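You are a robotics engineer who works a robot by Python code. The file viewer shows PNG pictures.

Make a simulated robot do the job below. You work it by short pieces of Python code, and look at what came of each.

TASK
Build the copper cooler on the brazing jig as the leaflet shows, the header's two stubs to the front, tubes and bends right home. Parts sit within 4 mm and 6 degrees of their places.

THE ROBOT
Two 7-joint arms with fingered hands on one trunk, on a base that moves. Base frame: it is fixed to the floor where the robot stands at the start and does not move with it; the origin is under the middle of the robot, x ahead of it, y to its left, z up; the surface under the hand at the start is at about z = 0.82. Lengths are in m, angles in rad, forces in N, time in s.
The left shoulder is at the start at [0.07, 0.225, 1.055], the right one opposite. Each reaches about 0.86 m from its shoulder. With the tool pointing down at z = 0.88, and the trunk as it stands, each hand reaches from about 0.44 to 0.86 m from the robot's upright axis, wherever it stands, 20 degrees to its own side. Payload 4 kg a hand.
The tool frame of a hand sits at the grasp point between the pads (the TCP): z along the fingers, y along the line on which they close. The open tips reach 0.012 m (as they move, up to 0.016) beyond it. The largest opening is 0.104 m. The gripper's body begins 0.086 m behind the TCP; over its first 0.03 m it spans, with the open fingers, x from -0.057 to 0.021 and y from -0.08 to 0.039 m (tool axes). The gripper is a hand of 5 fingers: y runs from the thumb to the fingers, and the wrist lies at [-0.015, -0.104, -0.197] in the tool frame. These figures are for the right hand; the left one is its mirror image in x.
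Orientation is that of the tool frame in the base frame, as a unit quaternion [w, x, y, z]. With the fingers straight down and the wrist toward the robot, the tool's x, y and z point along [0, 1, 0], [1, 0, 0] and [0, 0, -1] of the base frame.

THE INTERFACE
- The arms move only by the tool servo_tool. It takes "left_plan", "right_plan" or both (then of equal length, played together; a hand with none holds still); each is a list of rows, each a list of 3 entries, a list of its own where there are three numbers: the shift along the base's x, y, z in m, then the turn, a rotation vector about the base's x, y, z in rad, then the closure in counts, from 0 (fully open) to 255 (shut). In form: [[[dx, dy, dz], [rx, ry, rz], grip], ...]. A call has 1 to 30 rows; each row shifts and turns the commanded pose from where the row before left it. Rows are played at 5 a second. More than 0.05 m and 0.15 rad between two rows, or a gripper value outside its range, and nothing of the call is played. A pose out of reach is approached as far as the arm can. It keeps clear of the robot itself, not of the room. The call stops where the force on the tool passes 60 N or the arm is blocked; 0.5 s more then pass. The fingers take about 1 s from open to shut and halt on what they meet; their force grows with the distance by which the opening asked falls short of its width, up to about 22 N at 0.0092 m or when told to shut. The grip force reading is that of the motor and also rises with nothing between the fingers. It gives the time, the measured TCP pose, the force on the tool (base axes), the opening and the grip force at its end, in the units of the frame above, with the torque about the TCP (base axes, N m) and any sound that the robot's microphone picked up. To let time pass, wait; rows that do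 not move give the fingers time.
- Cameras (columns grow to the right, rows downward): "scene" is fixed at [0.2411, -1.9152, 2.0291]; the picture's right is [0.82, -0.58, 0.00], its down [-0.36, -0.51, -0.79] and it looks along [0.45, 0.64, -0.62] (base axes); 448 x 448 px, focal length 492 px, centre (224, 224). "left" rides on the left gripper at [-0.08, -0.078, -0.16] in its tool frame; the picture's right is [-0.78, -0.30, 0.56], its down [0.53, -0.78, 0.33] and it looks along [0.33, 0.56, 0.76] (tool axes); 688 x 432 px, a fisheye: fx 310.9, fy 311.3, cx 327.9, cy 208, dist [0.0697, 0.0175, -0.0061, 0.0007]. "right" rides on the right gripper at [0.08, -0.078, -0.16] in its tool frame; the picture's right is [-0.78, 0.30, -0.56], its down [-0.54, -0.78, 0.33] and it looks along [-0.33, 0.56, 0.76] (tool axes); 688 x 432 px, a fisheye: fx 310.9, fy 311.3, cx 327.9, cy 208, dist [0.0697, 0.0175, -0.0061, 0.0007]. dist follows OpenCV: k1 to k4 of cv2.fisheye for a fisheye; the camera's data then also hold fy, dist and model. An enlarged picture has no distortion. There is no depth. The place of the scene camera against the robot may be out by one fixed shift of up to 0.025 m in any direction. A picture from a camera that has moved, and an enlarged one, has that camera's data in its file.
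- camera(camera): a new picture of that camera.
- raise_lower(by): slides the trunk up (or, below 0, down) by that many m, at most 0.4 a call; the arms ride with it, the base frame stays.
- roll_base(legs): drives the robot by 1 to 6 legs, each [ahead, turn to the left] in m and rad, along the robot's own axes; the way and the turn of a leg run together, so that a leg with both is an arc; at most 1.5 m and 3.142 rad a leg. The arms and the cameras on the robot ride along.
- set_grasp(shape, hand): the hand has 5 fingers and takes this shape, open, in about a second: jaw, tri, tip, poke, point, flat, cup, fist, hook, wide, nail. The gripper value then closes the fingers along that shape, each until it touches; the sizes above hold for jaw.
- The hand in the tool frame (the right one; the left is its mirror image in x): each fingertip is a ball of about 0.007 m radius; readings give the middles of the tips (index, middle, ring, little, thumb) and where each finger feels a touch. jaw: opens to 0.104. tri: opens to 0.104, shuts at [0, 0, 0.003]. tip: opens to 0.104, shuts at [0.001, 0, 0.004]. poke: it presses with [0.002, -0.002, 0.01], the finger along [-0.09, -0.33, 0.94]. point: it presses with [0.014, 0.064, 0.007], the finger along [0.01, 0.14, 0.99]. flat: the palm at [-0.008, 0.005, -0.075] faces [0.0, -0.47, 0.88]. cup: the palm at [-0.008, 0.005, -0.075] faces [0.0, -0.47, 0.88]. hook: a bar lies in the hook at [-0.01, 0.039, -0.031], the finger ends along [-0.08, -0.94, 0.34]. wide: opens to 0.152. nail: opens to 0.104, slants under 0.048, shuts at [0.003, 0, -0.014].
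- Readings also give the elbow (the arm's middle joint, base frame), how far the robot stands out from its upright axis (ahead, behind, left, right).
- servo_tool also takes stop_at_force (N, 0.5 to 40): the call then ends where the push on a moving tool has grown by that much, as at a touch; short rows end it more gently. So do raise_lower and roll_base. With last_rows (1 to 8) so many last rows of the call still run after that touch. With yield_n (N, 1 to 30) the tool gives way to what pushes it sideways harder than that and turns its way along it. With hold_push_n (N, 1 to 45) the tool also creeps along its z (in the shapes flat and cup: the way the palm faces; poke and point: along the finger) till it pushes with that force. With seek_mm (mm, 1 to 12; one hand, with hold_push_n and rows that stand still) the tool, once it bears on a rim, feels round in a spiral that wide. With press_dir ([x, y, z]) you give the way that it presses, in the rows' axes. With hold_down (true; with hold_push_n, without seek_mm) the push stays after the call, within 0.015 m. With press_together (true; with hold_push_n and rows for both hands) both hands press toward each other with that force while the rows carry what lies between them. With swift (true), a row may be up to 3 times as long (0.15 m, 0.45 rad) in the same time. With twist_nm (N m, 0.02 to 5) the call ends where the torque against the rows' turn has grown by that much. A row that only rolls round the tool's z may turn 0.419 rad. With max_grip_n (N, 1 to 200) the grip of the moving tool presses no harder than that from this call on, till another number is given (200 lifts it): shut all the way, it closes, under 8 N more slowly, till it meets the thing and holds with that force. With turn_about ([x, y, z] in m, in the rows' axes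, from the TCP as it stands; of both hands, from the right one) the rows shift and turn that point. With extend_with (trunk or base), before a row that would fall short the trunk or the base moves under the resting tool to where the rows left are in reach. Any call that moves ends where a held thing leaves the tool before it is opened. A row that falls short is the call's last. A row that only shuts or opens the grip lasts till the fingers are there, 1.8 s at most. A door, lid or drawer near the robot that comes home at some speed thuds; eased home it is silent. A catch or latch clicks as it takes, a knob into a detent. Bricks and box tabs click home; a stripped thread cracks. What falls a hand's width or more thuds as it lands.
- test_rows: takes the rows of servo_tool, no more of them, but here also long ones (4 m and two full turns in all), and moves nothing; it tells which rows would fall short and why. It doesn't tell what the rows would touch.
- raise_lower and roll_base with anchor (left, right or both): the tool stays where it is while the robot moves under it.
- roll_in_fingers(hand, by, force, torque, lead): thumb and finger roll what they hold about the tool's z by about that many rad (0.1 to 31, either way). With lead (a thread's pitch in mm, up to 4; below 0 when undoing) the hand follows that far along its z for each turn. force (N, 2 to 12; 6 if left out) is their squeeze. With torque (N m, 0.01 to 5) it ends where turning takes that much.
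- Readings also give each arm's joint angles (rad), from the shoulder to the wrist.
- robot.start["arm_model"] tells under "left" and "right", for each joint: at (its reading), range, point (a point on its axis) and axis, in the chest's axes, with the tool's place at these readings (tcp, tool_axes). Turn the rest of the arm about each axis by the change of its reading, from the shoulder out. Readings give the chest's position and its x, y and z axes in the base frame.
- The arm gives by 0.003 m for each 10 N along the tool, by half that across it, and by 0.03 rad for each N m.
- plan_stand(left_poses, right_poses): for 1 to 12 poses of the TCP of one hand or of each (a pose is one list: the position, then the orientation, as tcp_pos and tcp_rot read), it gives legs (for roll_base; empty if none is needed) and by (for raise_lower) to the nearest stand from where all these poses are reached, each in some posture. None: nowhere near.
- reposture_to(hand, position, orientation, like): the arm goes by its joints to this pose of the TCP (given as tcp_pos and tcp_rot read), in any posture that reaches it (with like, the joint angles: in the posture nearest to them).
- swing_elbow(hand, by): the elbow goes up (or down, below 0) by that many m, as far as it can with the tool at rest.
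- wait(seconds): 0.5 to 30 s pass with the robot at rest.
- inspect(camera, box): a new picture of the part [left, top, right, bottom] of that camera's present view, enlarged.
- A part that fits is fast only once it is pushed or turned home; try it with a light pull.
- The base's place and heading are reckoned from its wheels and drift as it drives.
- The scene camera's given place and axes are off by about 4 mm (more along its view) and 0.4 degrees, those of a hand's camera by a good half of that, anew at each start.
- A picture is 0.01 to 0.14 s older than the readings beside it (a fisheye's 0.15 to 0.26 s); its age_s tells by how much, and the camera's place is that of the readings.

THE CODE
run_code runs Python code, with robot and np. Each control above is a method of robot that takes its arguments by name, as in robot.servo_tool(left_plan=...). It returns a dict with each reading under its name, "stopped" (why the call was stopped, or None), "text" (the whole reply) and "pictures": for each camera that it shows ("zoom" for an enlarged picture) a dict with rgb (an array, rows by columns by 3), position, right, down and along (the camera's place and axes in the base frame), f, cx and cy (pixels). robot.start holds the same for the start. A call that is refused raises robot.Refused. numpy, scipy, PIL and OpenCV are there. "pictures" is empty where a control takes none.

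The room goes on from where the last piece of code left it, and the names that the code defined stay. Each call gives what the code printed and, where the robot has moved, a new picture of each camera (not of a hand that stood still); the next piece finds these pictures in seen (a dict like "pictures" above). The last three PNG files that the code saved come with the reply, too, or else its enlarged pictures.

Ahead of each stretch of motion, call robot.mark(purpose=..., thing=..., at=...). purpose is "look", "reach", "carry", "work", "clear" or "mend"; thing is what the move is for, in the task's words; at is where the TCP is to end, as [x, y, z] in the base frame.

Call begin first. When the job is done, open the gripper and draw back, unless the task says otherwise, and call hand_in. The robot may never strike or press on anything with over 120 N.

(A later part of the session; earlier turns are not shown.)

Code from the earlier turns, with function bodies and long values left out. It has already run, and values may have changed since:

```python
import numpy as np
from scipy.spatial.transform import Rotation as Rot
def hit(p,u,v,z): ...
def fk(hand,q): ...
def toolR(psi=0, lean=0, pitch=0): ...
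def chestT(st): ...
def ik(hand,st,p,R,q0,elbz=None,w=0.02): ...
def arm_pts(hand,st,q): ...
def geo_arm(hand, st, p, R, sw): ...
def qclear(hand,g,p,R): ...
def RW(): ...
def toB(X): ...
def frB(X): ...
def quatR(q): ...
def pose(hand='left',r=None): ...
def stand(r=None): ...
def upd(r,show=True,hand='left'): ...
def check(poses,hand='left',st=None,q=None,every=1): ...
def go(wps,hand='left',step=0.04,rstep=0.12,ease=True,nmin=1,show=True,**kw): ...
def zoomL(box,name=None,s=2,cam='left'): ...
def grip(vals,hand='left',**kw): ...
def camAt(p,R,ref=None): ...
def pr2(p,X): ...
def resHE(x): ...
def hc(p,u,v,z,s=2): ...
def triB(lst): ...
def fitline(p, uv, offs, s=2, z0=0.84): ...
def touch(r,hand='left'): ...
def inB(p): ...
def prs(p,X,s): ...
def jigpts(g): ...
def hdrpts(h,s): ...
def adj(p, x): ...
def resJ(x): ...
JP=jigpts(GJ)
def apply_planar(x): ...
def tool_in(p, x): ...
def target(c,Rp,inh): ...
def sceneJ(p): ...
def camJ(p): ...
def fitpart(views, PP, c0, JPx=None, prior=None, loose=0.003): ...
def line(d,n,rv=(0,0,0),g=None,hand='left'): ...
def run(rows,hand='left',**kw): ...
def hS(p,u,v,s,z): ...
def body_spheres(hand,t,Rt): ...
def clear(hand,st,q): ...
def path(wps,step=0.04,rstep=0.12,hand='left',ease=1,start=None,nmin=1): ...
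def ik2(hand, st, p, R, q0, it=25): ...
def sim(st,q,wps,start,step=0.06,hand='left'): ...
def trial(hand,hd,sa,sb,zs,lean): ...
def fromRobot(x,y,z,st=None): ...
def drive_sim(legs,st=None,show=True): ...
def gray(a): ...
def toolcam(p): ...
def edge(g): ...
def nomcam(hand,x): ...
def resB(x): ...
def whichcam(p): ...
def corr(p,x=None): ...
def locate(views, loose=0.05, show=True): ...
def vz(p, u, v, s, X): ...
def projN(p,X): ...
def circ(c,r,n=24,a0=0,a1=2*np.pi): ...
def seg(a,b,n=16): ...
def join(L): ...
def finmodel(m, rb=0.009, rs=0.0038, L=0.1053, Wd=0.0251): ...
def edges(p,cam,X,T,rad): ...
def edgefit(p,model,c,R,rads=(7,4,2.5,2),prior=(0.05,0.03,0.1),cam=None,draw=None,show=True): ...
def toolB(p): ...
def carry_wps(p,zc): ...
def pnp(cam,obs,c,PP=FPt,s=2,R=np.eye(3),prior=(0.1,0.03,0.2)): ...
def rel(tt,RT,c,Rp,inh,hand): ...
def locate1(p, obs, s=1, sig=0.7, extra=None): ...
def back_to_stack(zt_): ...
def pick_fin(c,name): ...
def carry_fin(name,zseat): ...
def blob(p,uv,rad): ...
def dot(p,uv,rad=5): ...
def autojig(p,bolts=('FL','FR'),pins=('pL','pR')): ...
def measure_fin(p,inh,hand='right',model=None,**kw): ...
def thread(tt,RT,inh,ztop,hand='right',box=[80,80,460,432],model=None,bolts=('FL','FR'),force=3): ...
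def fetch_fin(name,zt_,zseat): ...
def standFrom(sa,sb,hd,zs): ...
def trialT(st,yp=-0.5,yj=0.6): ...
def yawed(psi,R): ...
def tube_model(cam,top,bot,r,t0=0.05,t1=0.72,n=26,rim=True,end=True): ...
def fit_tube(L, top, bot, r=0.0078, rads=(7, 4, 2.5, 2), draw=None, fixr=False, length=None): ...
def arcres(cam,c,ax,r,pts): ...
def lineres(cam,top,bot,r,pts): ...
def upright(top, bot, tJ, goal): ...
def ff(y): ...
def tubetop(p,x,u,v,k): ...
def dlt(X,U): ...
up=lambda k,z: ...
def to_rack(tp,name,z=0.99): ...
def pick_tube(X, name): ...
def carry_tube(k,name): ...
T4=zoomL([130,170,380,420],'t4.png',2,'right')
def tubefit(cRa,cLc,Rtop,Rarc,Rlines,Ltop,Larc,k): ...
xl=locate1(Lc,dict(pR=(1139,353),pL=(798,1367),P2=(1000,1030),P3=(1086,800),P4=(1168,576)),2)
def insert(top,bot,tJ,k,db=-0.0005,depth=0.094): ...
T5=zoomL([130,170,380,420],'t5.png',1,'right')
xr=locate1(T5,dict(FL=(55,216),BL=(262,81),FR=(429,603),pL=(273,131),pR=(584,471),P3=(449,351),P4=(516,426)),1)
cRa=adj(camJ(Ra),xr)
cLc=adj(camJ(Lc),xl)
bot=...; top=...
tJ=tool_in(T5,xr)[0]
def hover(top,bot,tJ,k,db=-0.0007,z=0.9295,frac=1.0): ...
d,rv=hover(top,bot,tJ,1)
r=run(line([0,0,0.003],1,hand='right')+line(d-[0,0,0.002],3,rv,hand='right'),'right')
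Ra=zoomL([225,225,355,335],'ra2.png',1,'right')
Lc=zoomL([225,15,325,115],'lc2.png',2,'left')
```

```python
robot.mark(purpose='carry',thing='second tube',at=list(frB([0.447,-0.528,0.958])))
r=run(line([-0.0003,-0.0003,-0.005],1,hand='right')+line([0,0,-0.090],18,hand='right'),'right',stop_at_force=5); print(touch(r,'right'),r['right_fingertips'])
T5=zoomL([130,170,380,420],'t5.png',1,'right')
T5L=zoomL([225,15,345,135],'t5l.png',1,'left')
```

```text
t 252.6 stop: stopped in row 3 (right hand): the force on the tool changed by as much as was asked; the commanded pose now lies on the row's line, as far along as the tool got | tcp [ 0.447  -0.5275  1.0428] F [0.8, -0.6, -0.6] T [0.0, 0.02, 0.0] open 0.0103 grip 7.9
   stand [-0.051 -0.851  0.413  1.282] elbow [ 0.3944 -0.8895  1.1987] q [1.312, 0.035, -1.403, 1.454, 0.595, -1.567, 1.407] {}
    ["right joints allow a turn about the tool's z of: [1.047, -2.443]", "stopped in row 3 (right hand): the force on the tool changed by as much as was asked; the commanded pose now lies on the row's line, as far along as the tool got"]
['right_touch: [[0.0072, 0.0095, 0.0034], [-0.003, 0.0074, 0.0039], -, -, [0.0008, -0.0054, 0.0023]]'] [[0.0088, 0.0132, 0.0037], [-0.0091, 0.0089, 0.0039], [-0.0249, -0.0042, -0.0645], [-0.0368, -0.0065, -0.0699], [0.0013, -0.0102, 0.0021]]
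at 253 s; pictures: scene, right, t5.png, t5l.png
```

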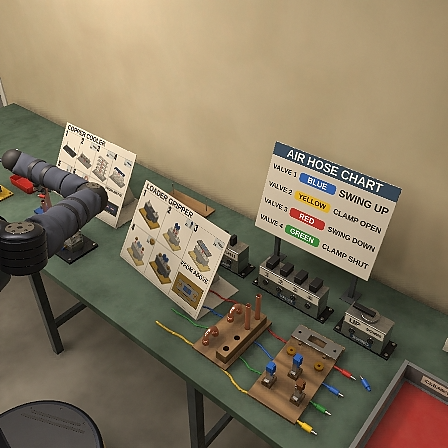

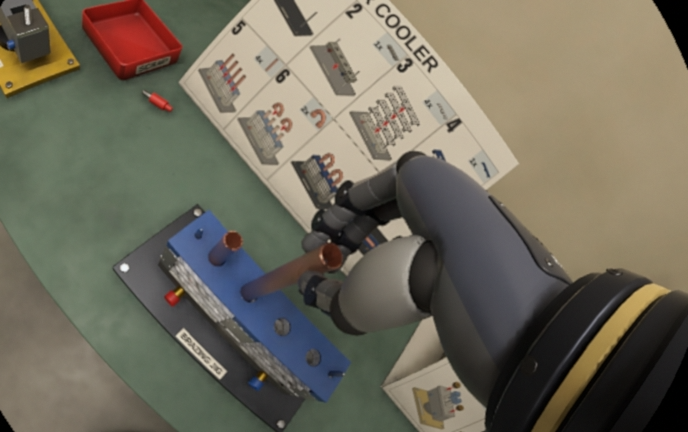

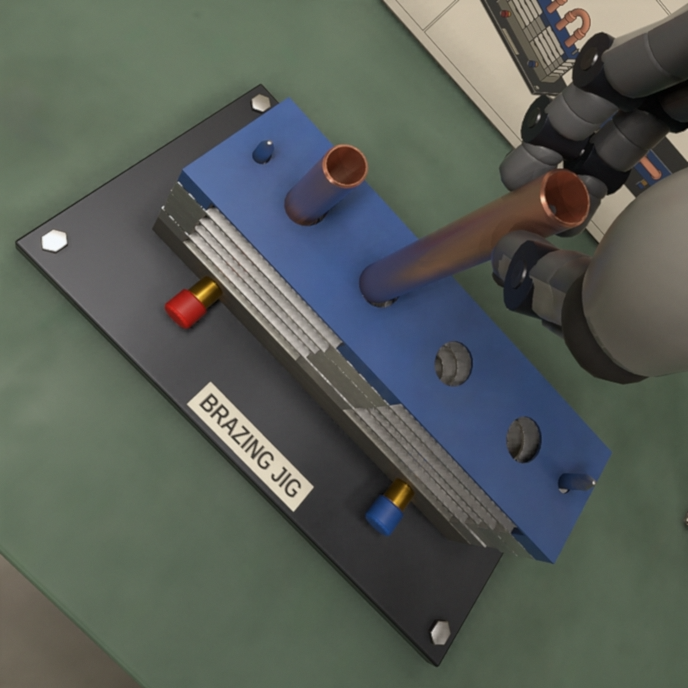

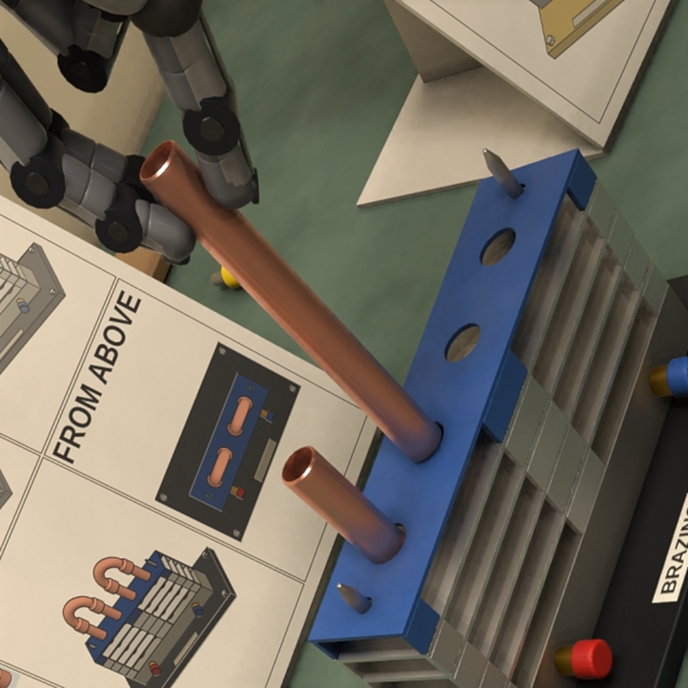

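```python
Ra=zoomL([225,225,355,335],'ra2.png',1,'right')
Rc=zoomL([228,272,268,312],'rc2.png',1,'right')
Lc=zoomL([225,15,325,115],'lc2.png',2,'left')
xr=locate1(T5,dict(FL=(54,240),BL=(260,103),FR=(440,632),pL=(269,143),pR=(593,484),P3=(453,363),P4=(523,439)),1)
```

```text
cam corr [ 0.0005  0.0001  0.0001  0.0002 -0.      0.0018] [-0.  -0.1  0.2 -0.2 -0.3  0.2 -0.6 -0.  -1.2 -1.1  0.9  0.8  1.1  0.4]
at 253 s; pictures: ra2.png, rc2.png, lc2.png
```

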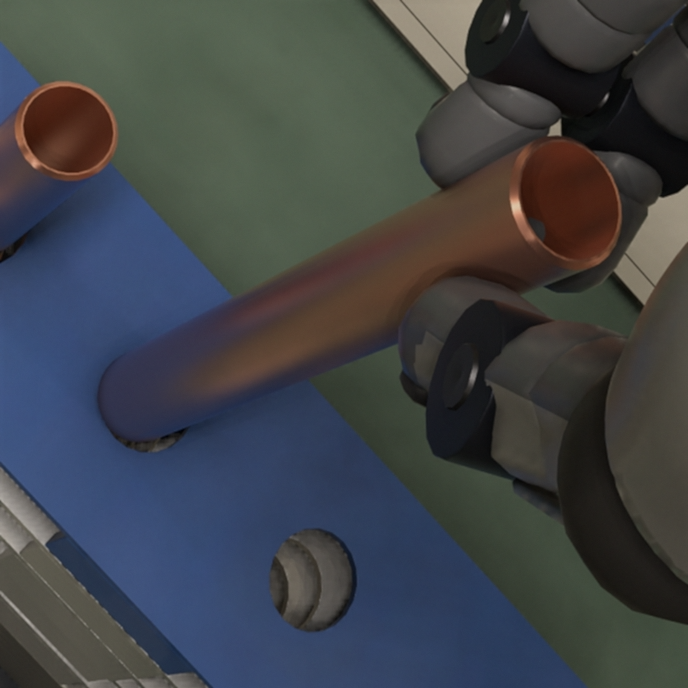

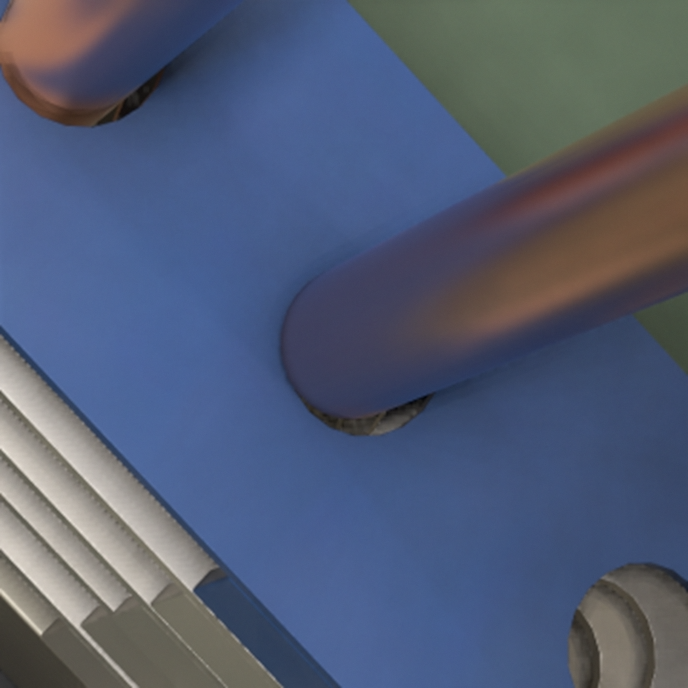

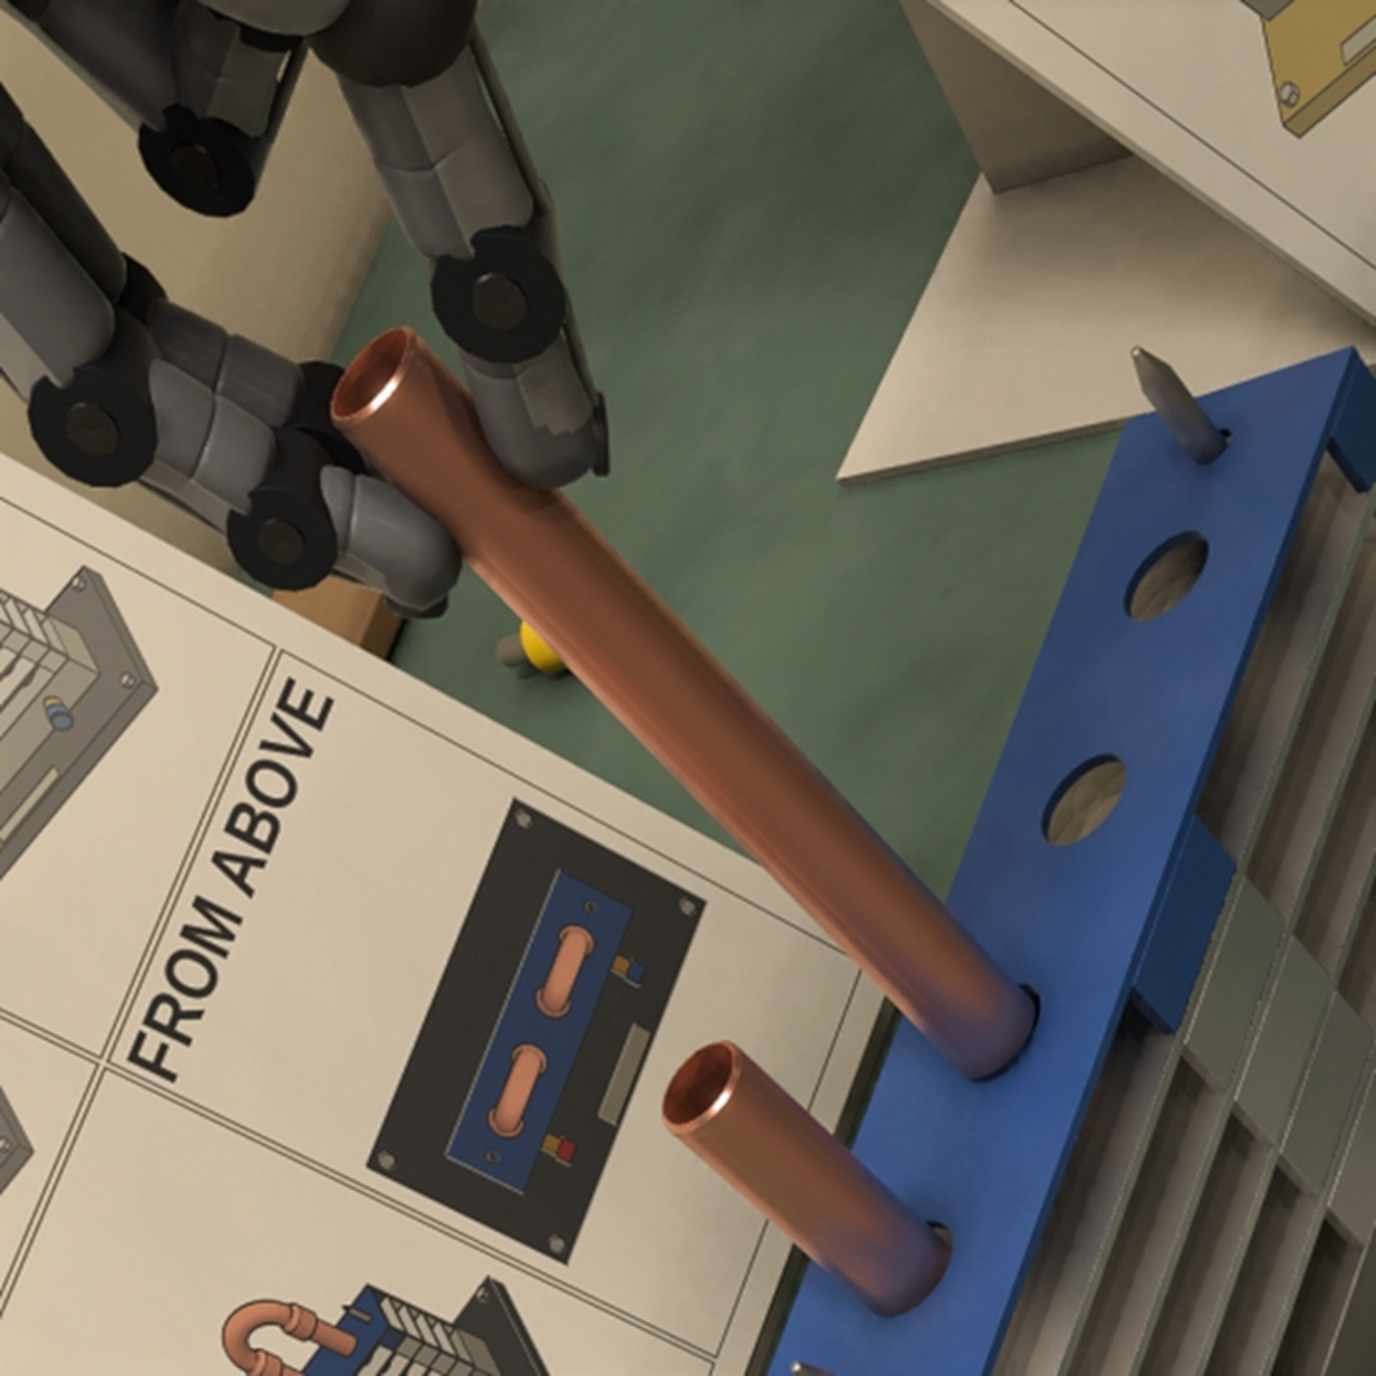

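```python
cRa=adj(camJ(Ra),xr); cLc=adj(camJ(Lc),xl)
top,bot=tubefit(cRa,cLc,(565,204),[(100,396),(106,421),(121,435),(142,441),(106,371)],[(228,301),(440,191),(190,427),(308,380),(400,342)],(374,375),[(1032,1013),(1026,1039),(1005,1062),(980,1076)],1)
print(hit(cRa,313,580,0.9267),JP['P3'])
d,rv=hover(top,bot,tool_in(T5,xr)[0],1,db=-0.001,z=bot[2]+0.0005)
r=run(line(d,2,rv,hand='right')+line([0,0,-0.005],2,hand='right')+line([0,0,-0.087],18,hand='right'),'right',stop_at_force=5); print(touch(r,'right'),r['right_fingertips'])
T5=zoomL([130,170,380,420],'t5.png',1,'right')
T5L=zoomL([225,15,345,135],'t5l.png',1,'left')
```

```text
top [ 0.4503 -0.5246  1.056 ] bot [ 0.4505 -0.5224  0.9254] 0.1306 [-0.0651 -0.9822]
[-0.9 -0.2 -1.  -0.6  0.5  2.   2.6  1.1  0.1  0.8  1.5  1.6  0.5 -1.2 -0.2  1.4 -3.2  5.   4.1]
[ 0.45   -0.568   0.9267] [0.45, np.float64(-0.5680580328168217), 0.9267]
[-0.0003  0.0005  0.0006] [-0.0171  0.0011 -0.    ]
t 254.2 stop: stopped in row 6 (right hand): the force on the tool changed by as much as was asked; the commanded pose now lies on the row's line, as far along as the tool got | tcp [ 0.4469 -0.5275  1.0424] F [0.4, 0.1, -0.8] T [0.04, 0.0, 0.02] open 0.0095 grip 7.9
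   stand [-0.051 -0.851  0.413  1.282] elbow [ 0.3912 -0.8854  1.1994] q [1.314, 0.023, -1.405, 1.438, 0.595, -1.578, 1.395] {}
    ["right joints allow a turn about the tool's z of: [1.047, -2.269]", "stopped in row 6 (right hand): the force on the tool changed by as much as was asked; the commanded pose now lies on the row's line, as far along as the tool got"]
['right_touch: [[0.0069, 0.0102, 0.004], [-0.0038, 0.0066, 0.0041], -, -, [0.0016, -0.0034, 0.002]]'] [[0.0088, 0.0142, 0.0045], [-0.0091, 0.0089, 0.0039], [-0.0249, -0.0042, -0.0645], [-0.0368, -0.0065, -0.0699], [0.0013, -0.0102, 0.0021]]
at 254 s; pictures: scene, t5.png, t5l.png
```

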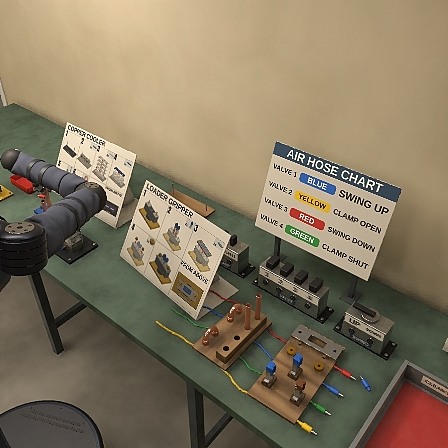

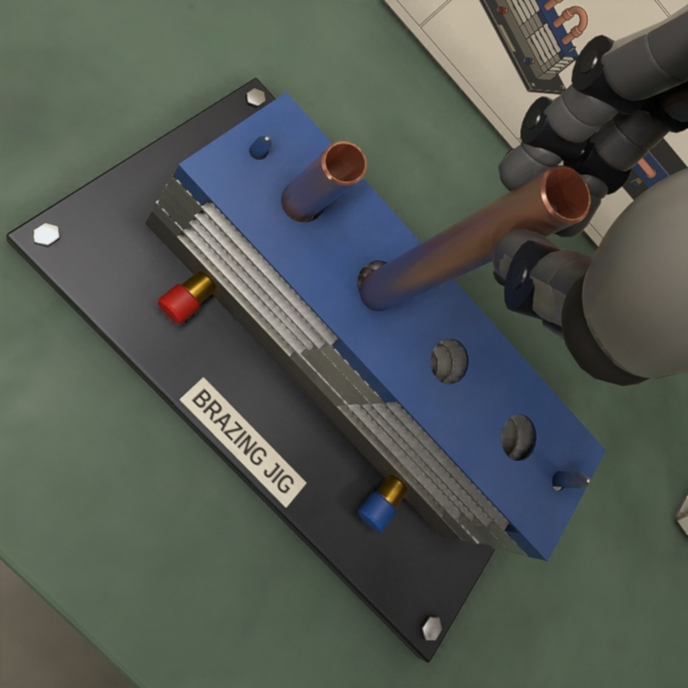

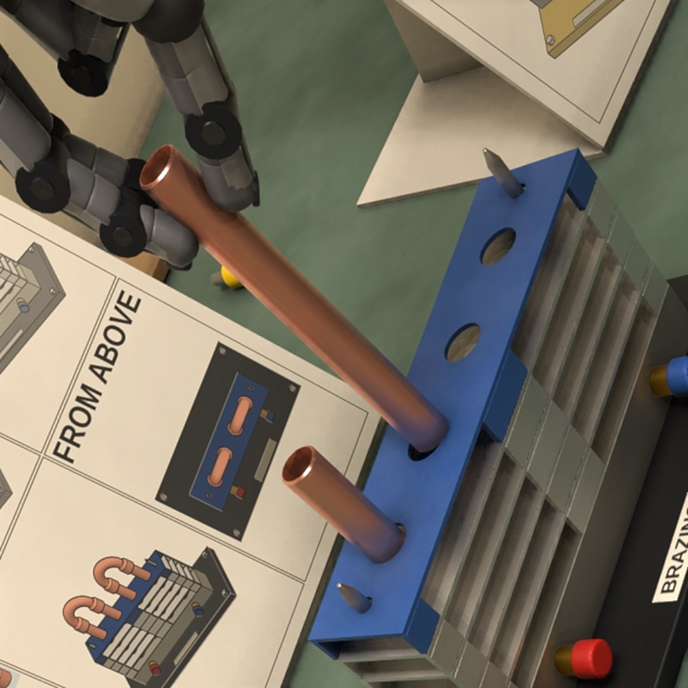

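```python
Ra=zoomL([225,225,355,335],'ra2.png',1,'right')
Lc=zoomL([225,15,325,115],'lc2.png',2,'left')
xr=locate1(T5,dict(FL=(46,234),BL=(256,97),FR=(431,628),pL=(267,139),pR=(588,481),P3=(448,361),P4=(518,436)),1)
```

```text
cam corr [ 0.0004  0.0004  0.0002  0.0006 -0.001   0.001 ] [ 0.3 -0.5 -0.7  0.2  0.2 -0.2 -0.7 -0.3 -1.8 -0.3  1.8  0.2  0.9  0.9]
at 254 s; pictures: ra2.png, lc2.png
```

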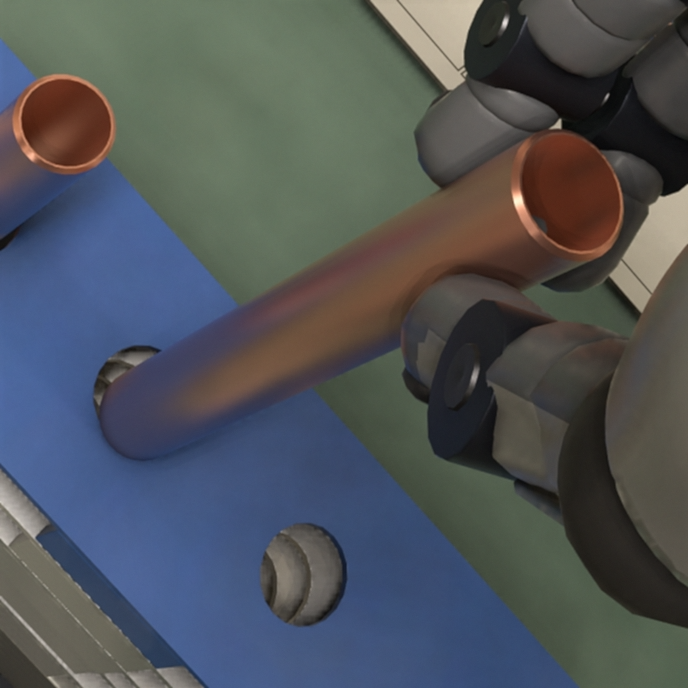

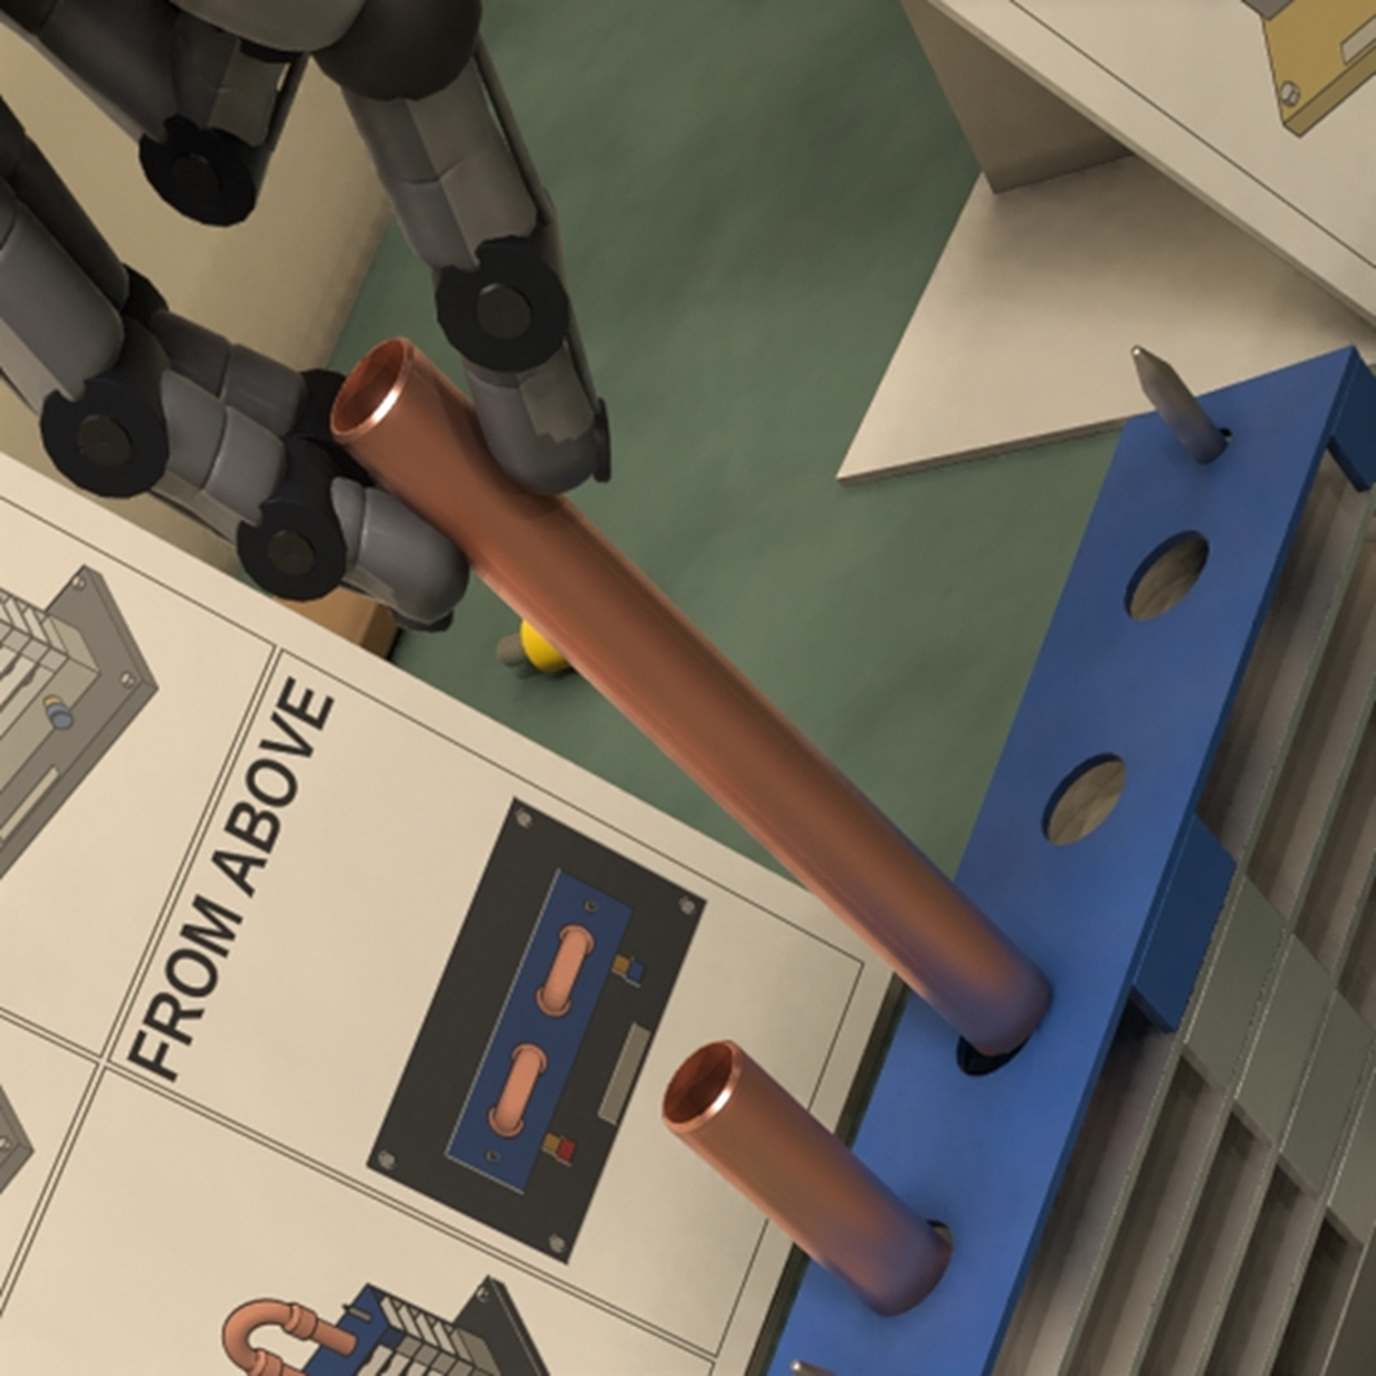

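```python
cRa=adj(camJ(Ra),xr); cLc=adj(camJ(Lc),xl)
top,bot=tubefit(cRa,cLc,(567,196),[(100,415),(106,439),(121,454),(143,459),(106,389)],[(162,351),(440,190),(240,425),(315,388),(402,345)],(373,390),[(1050,993),(1043,1019),(1023,1042),(997,1055)],1)
hole=np.array(JP['P2']); u=(hole-bot); u[2]=0; dist=np.linalg.norm(u); u/=dist; print(dist,u)
r=run(line([0,0,-0.001],1,hand='right')+line(u*(dist+0.005)+[0,0,-0.002],6,hand='right'),'right',stop_at_force=5); print(touch(r,'right'),r['right_fingertips'])
Ra=zoomL([225,225,355,335],'ra2.png',1,'right')
Lc=zoomL([225,15,325,115],'lc2.png',2,'left')
```

```text
top [ 0.4513 -0.5237  1.0552] bot [ 0.4486 -0.5267  0.925 ] 0.1303 [1.171  1.3123]
[-0.7 -0.5 -0.9 -1.8  1.1  2.4  2.5  1.1 -0.8  1.4  2.1  4.3  1.3 -1.8 -0.4  1.9 -3.9  4.7  3.4]
0.003122989564596313 [0.4503 0.8929 0.    ]
t 256.1 stop: None | tcp [ 0.4511 -0.5221  1.0401] F [0.5, -0.2, 1.6] T [0.04, 0.0, -0.02] open 0.0096 grip 5.4
   stand [-0.051 -0.851  0.413  1.282] elbow [ 0.3894 -0.8838  1.2016] q [1.314, 0.007, -1.405, 1.4, 0.593, -1.56, 1.382] {}
    ["right joints allow a turn about the tool's z of: [0.873, -2.269]"]
['right_touch: [[0.0078, 0.0099, 0.0031], [-0.0043, 0.0064, 0.003], -, -, [0.0009, -0.0047, 0.0029]]'] [[0.0088, 0.0142, 0.0045], [-0.0088, 0.0103, 0.0041], [-0.0249, -0.0042, -0.0645], [-0.0368, -0.0065, -0.0699], [0.0013, -0.0102, 0.0021]]
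at 256 s; pictures: scene, right, ra2.png, lc2.png
```

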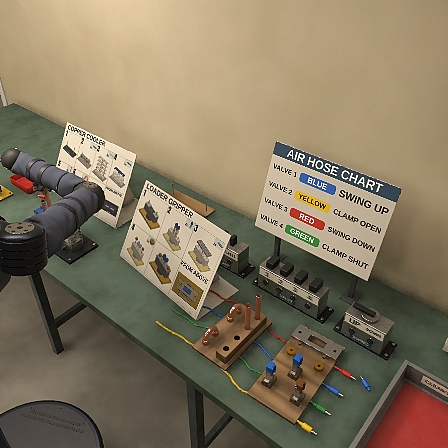

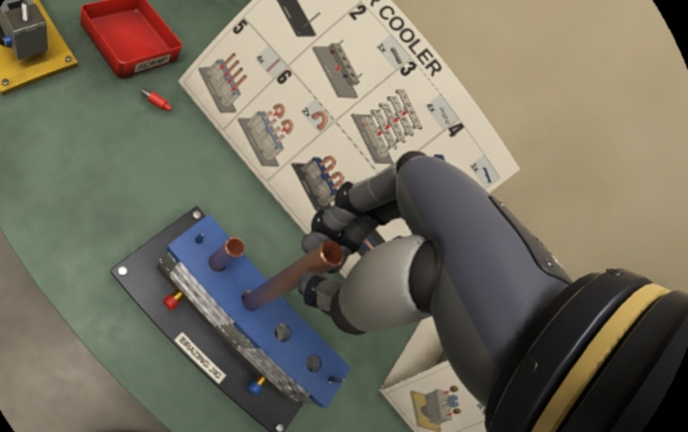

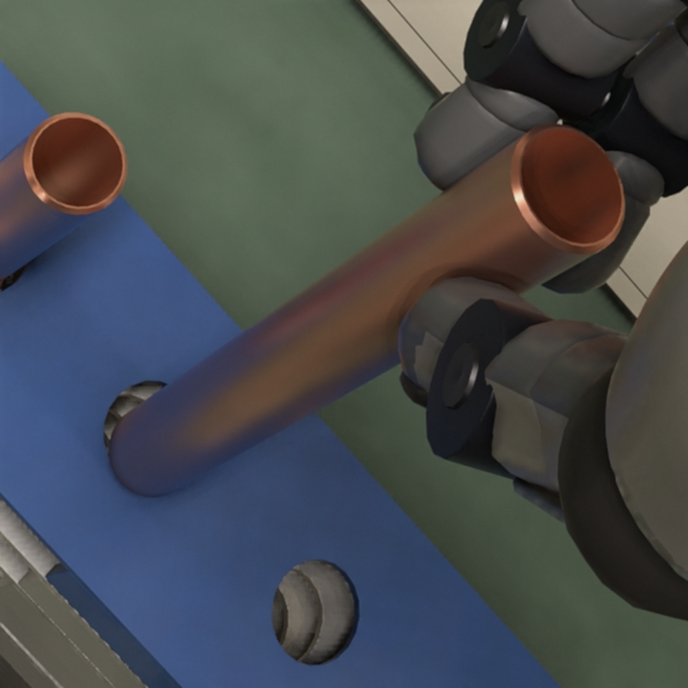

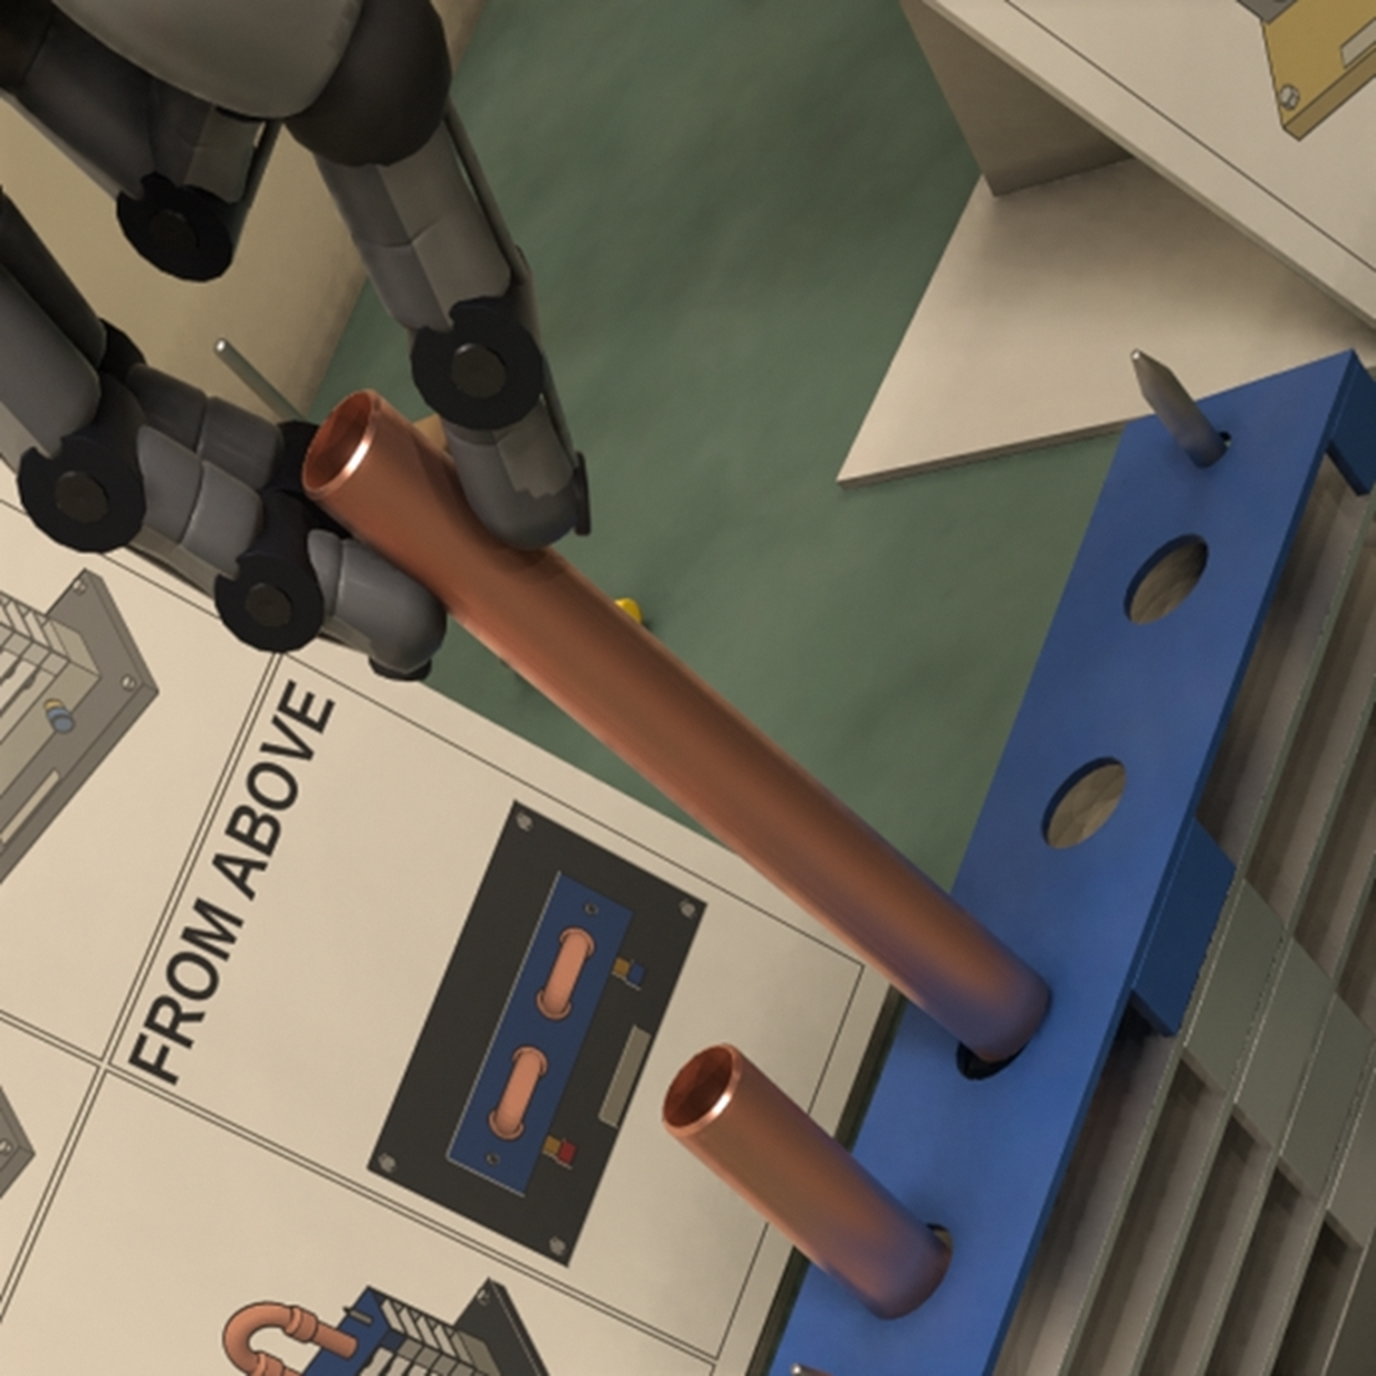

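```python
r=run(line([0,0,0.0024],3,hand='right'),'right'); print(touch(r,'right'),r['right_fingertips'])
Ra=zoomL([225,225,355,335],'ra2.png',1,'right')
Lc=zoomL([225,15,325,115],'lc2.png',2,'left')
```

```text
t 257.2 stop: None | tcp [ 0.4511 -0.5219  1.0405] F [-0.5, 0.0, -0.2] T [0.0, 0.01, 0.02] open 0.0091 grip 5.3
   stand [-0.051 -0.851  0.413  1.282] elbow [ 0.3862 -0.8822  1.2032] q [1.316, 0.005, -1.403, 1.4, 0.593, -1.562, 1.381] {}
    ["right joints allow a turn about the tool's z of: [0.873, -2.269]"]
['right_touch: [[0.0062, 0.0103, 0.004], [-0.0034, 0.0068, 0.0039], -, -, [0.0012, -0.0053, 0.0033]]'] [[0.0088, 0.0142, 0.0045], [-0.0088, 0.0103, 0.0041], [-0.0249, -0.0042, -0.0645], [-0.0368, -0.0065, -0.0699], [0.0013, -0.0102, 0.0021]]
at 257 s; pictures: scene, ra2.png, lc2.png
```

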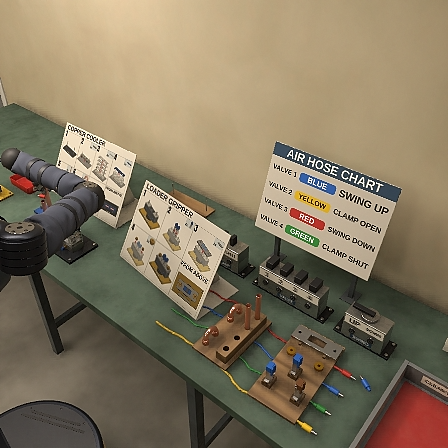

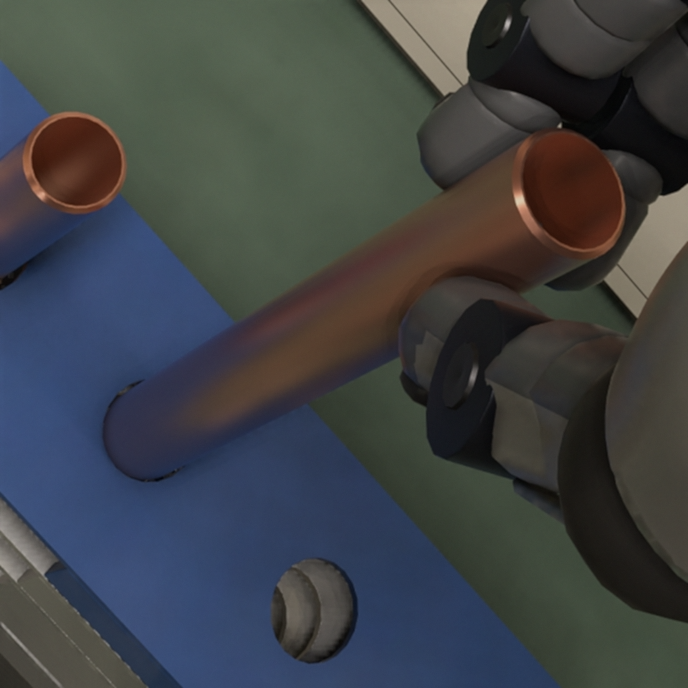

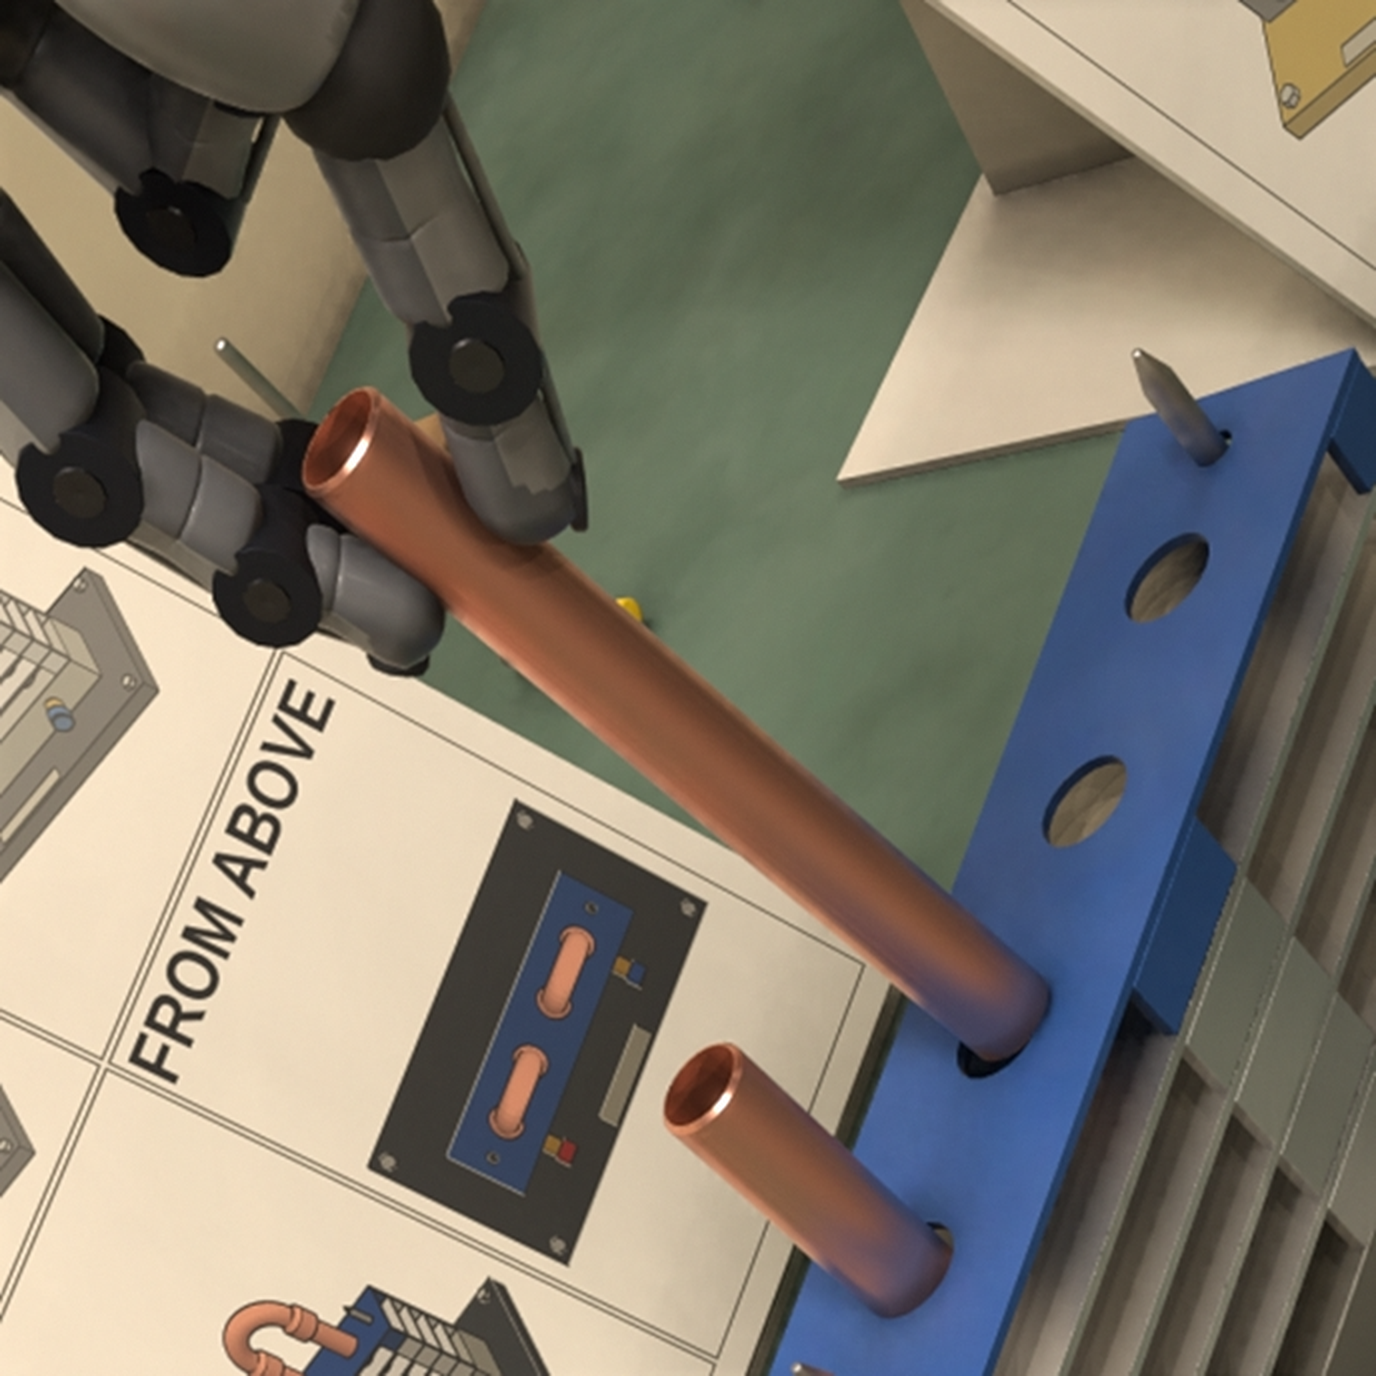

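```python
print(Ra.get('age_s'),Lc.get('age_s'))
Ra=zoomL([225,225,355,335],'ra2.png',1,'right')
Lc=zoomL([262,60,312,110],'lc2.png',1,'left')
print(Ra.get('age_s'),Lc.get('age_s'))
```

```text
0.199 0.243
0.199 0.243
at 257 s; pictures: ra2.png, lc2.png
```

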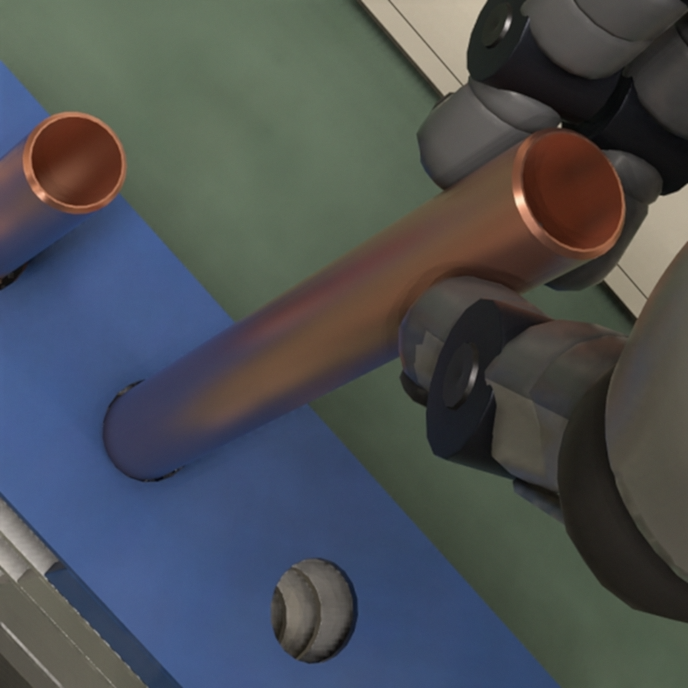

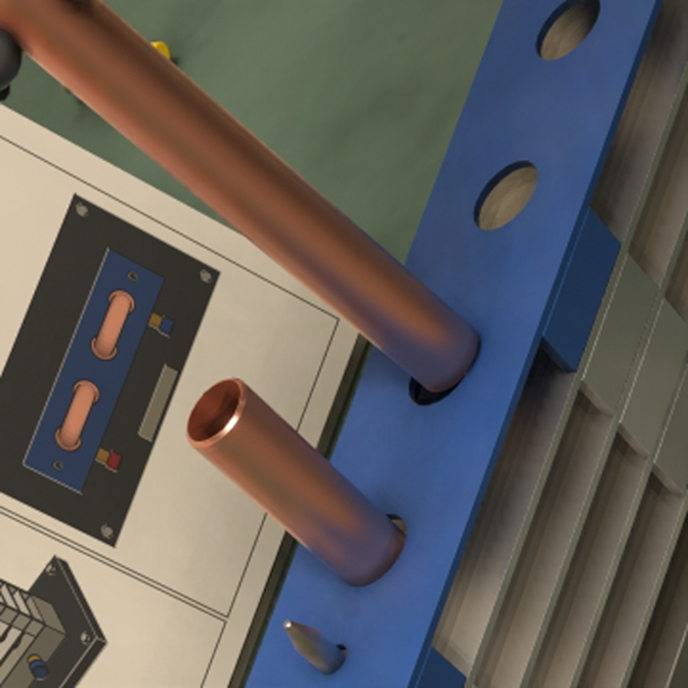

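```python
r=upd(robot.wait(seconds=0.5),True,'right')
Ra=zoomL([225,225,355,335],'ra2.png',1,'right')
Lc=zoomL([225,15,325,115],'lc2.png',2,'left')
```

```text
t 257.7 stop: None | tcp [ 0.4501 -0.5214  1.0411] F [-0.6, 1.5, -0.6] T [0.01, -0.02, -0.01] open 0.009 grip 4.1
   stand [-0.051 -0.851  0.413  1.282] elbow [ 0.3862 -0.8822  1.2032] q [1.316, 0.005, -1.403, 1.4, 0.593, -1.562, 1.381] {}
at 258 s; pictures: scene, ra2.png, lc2.png
```

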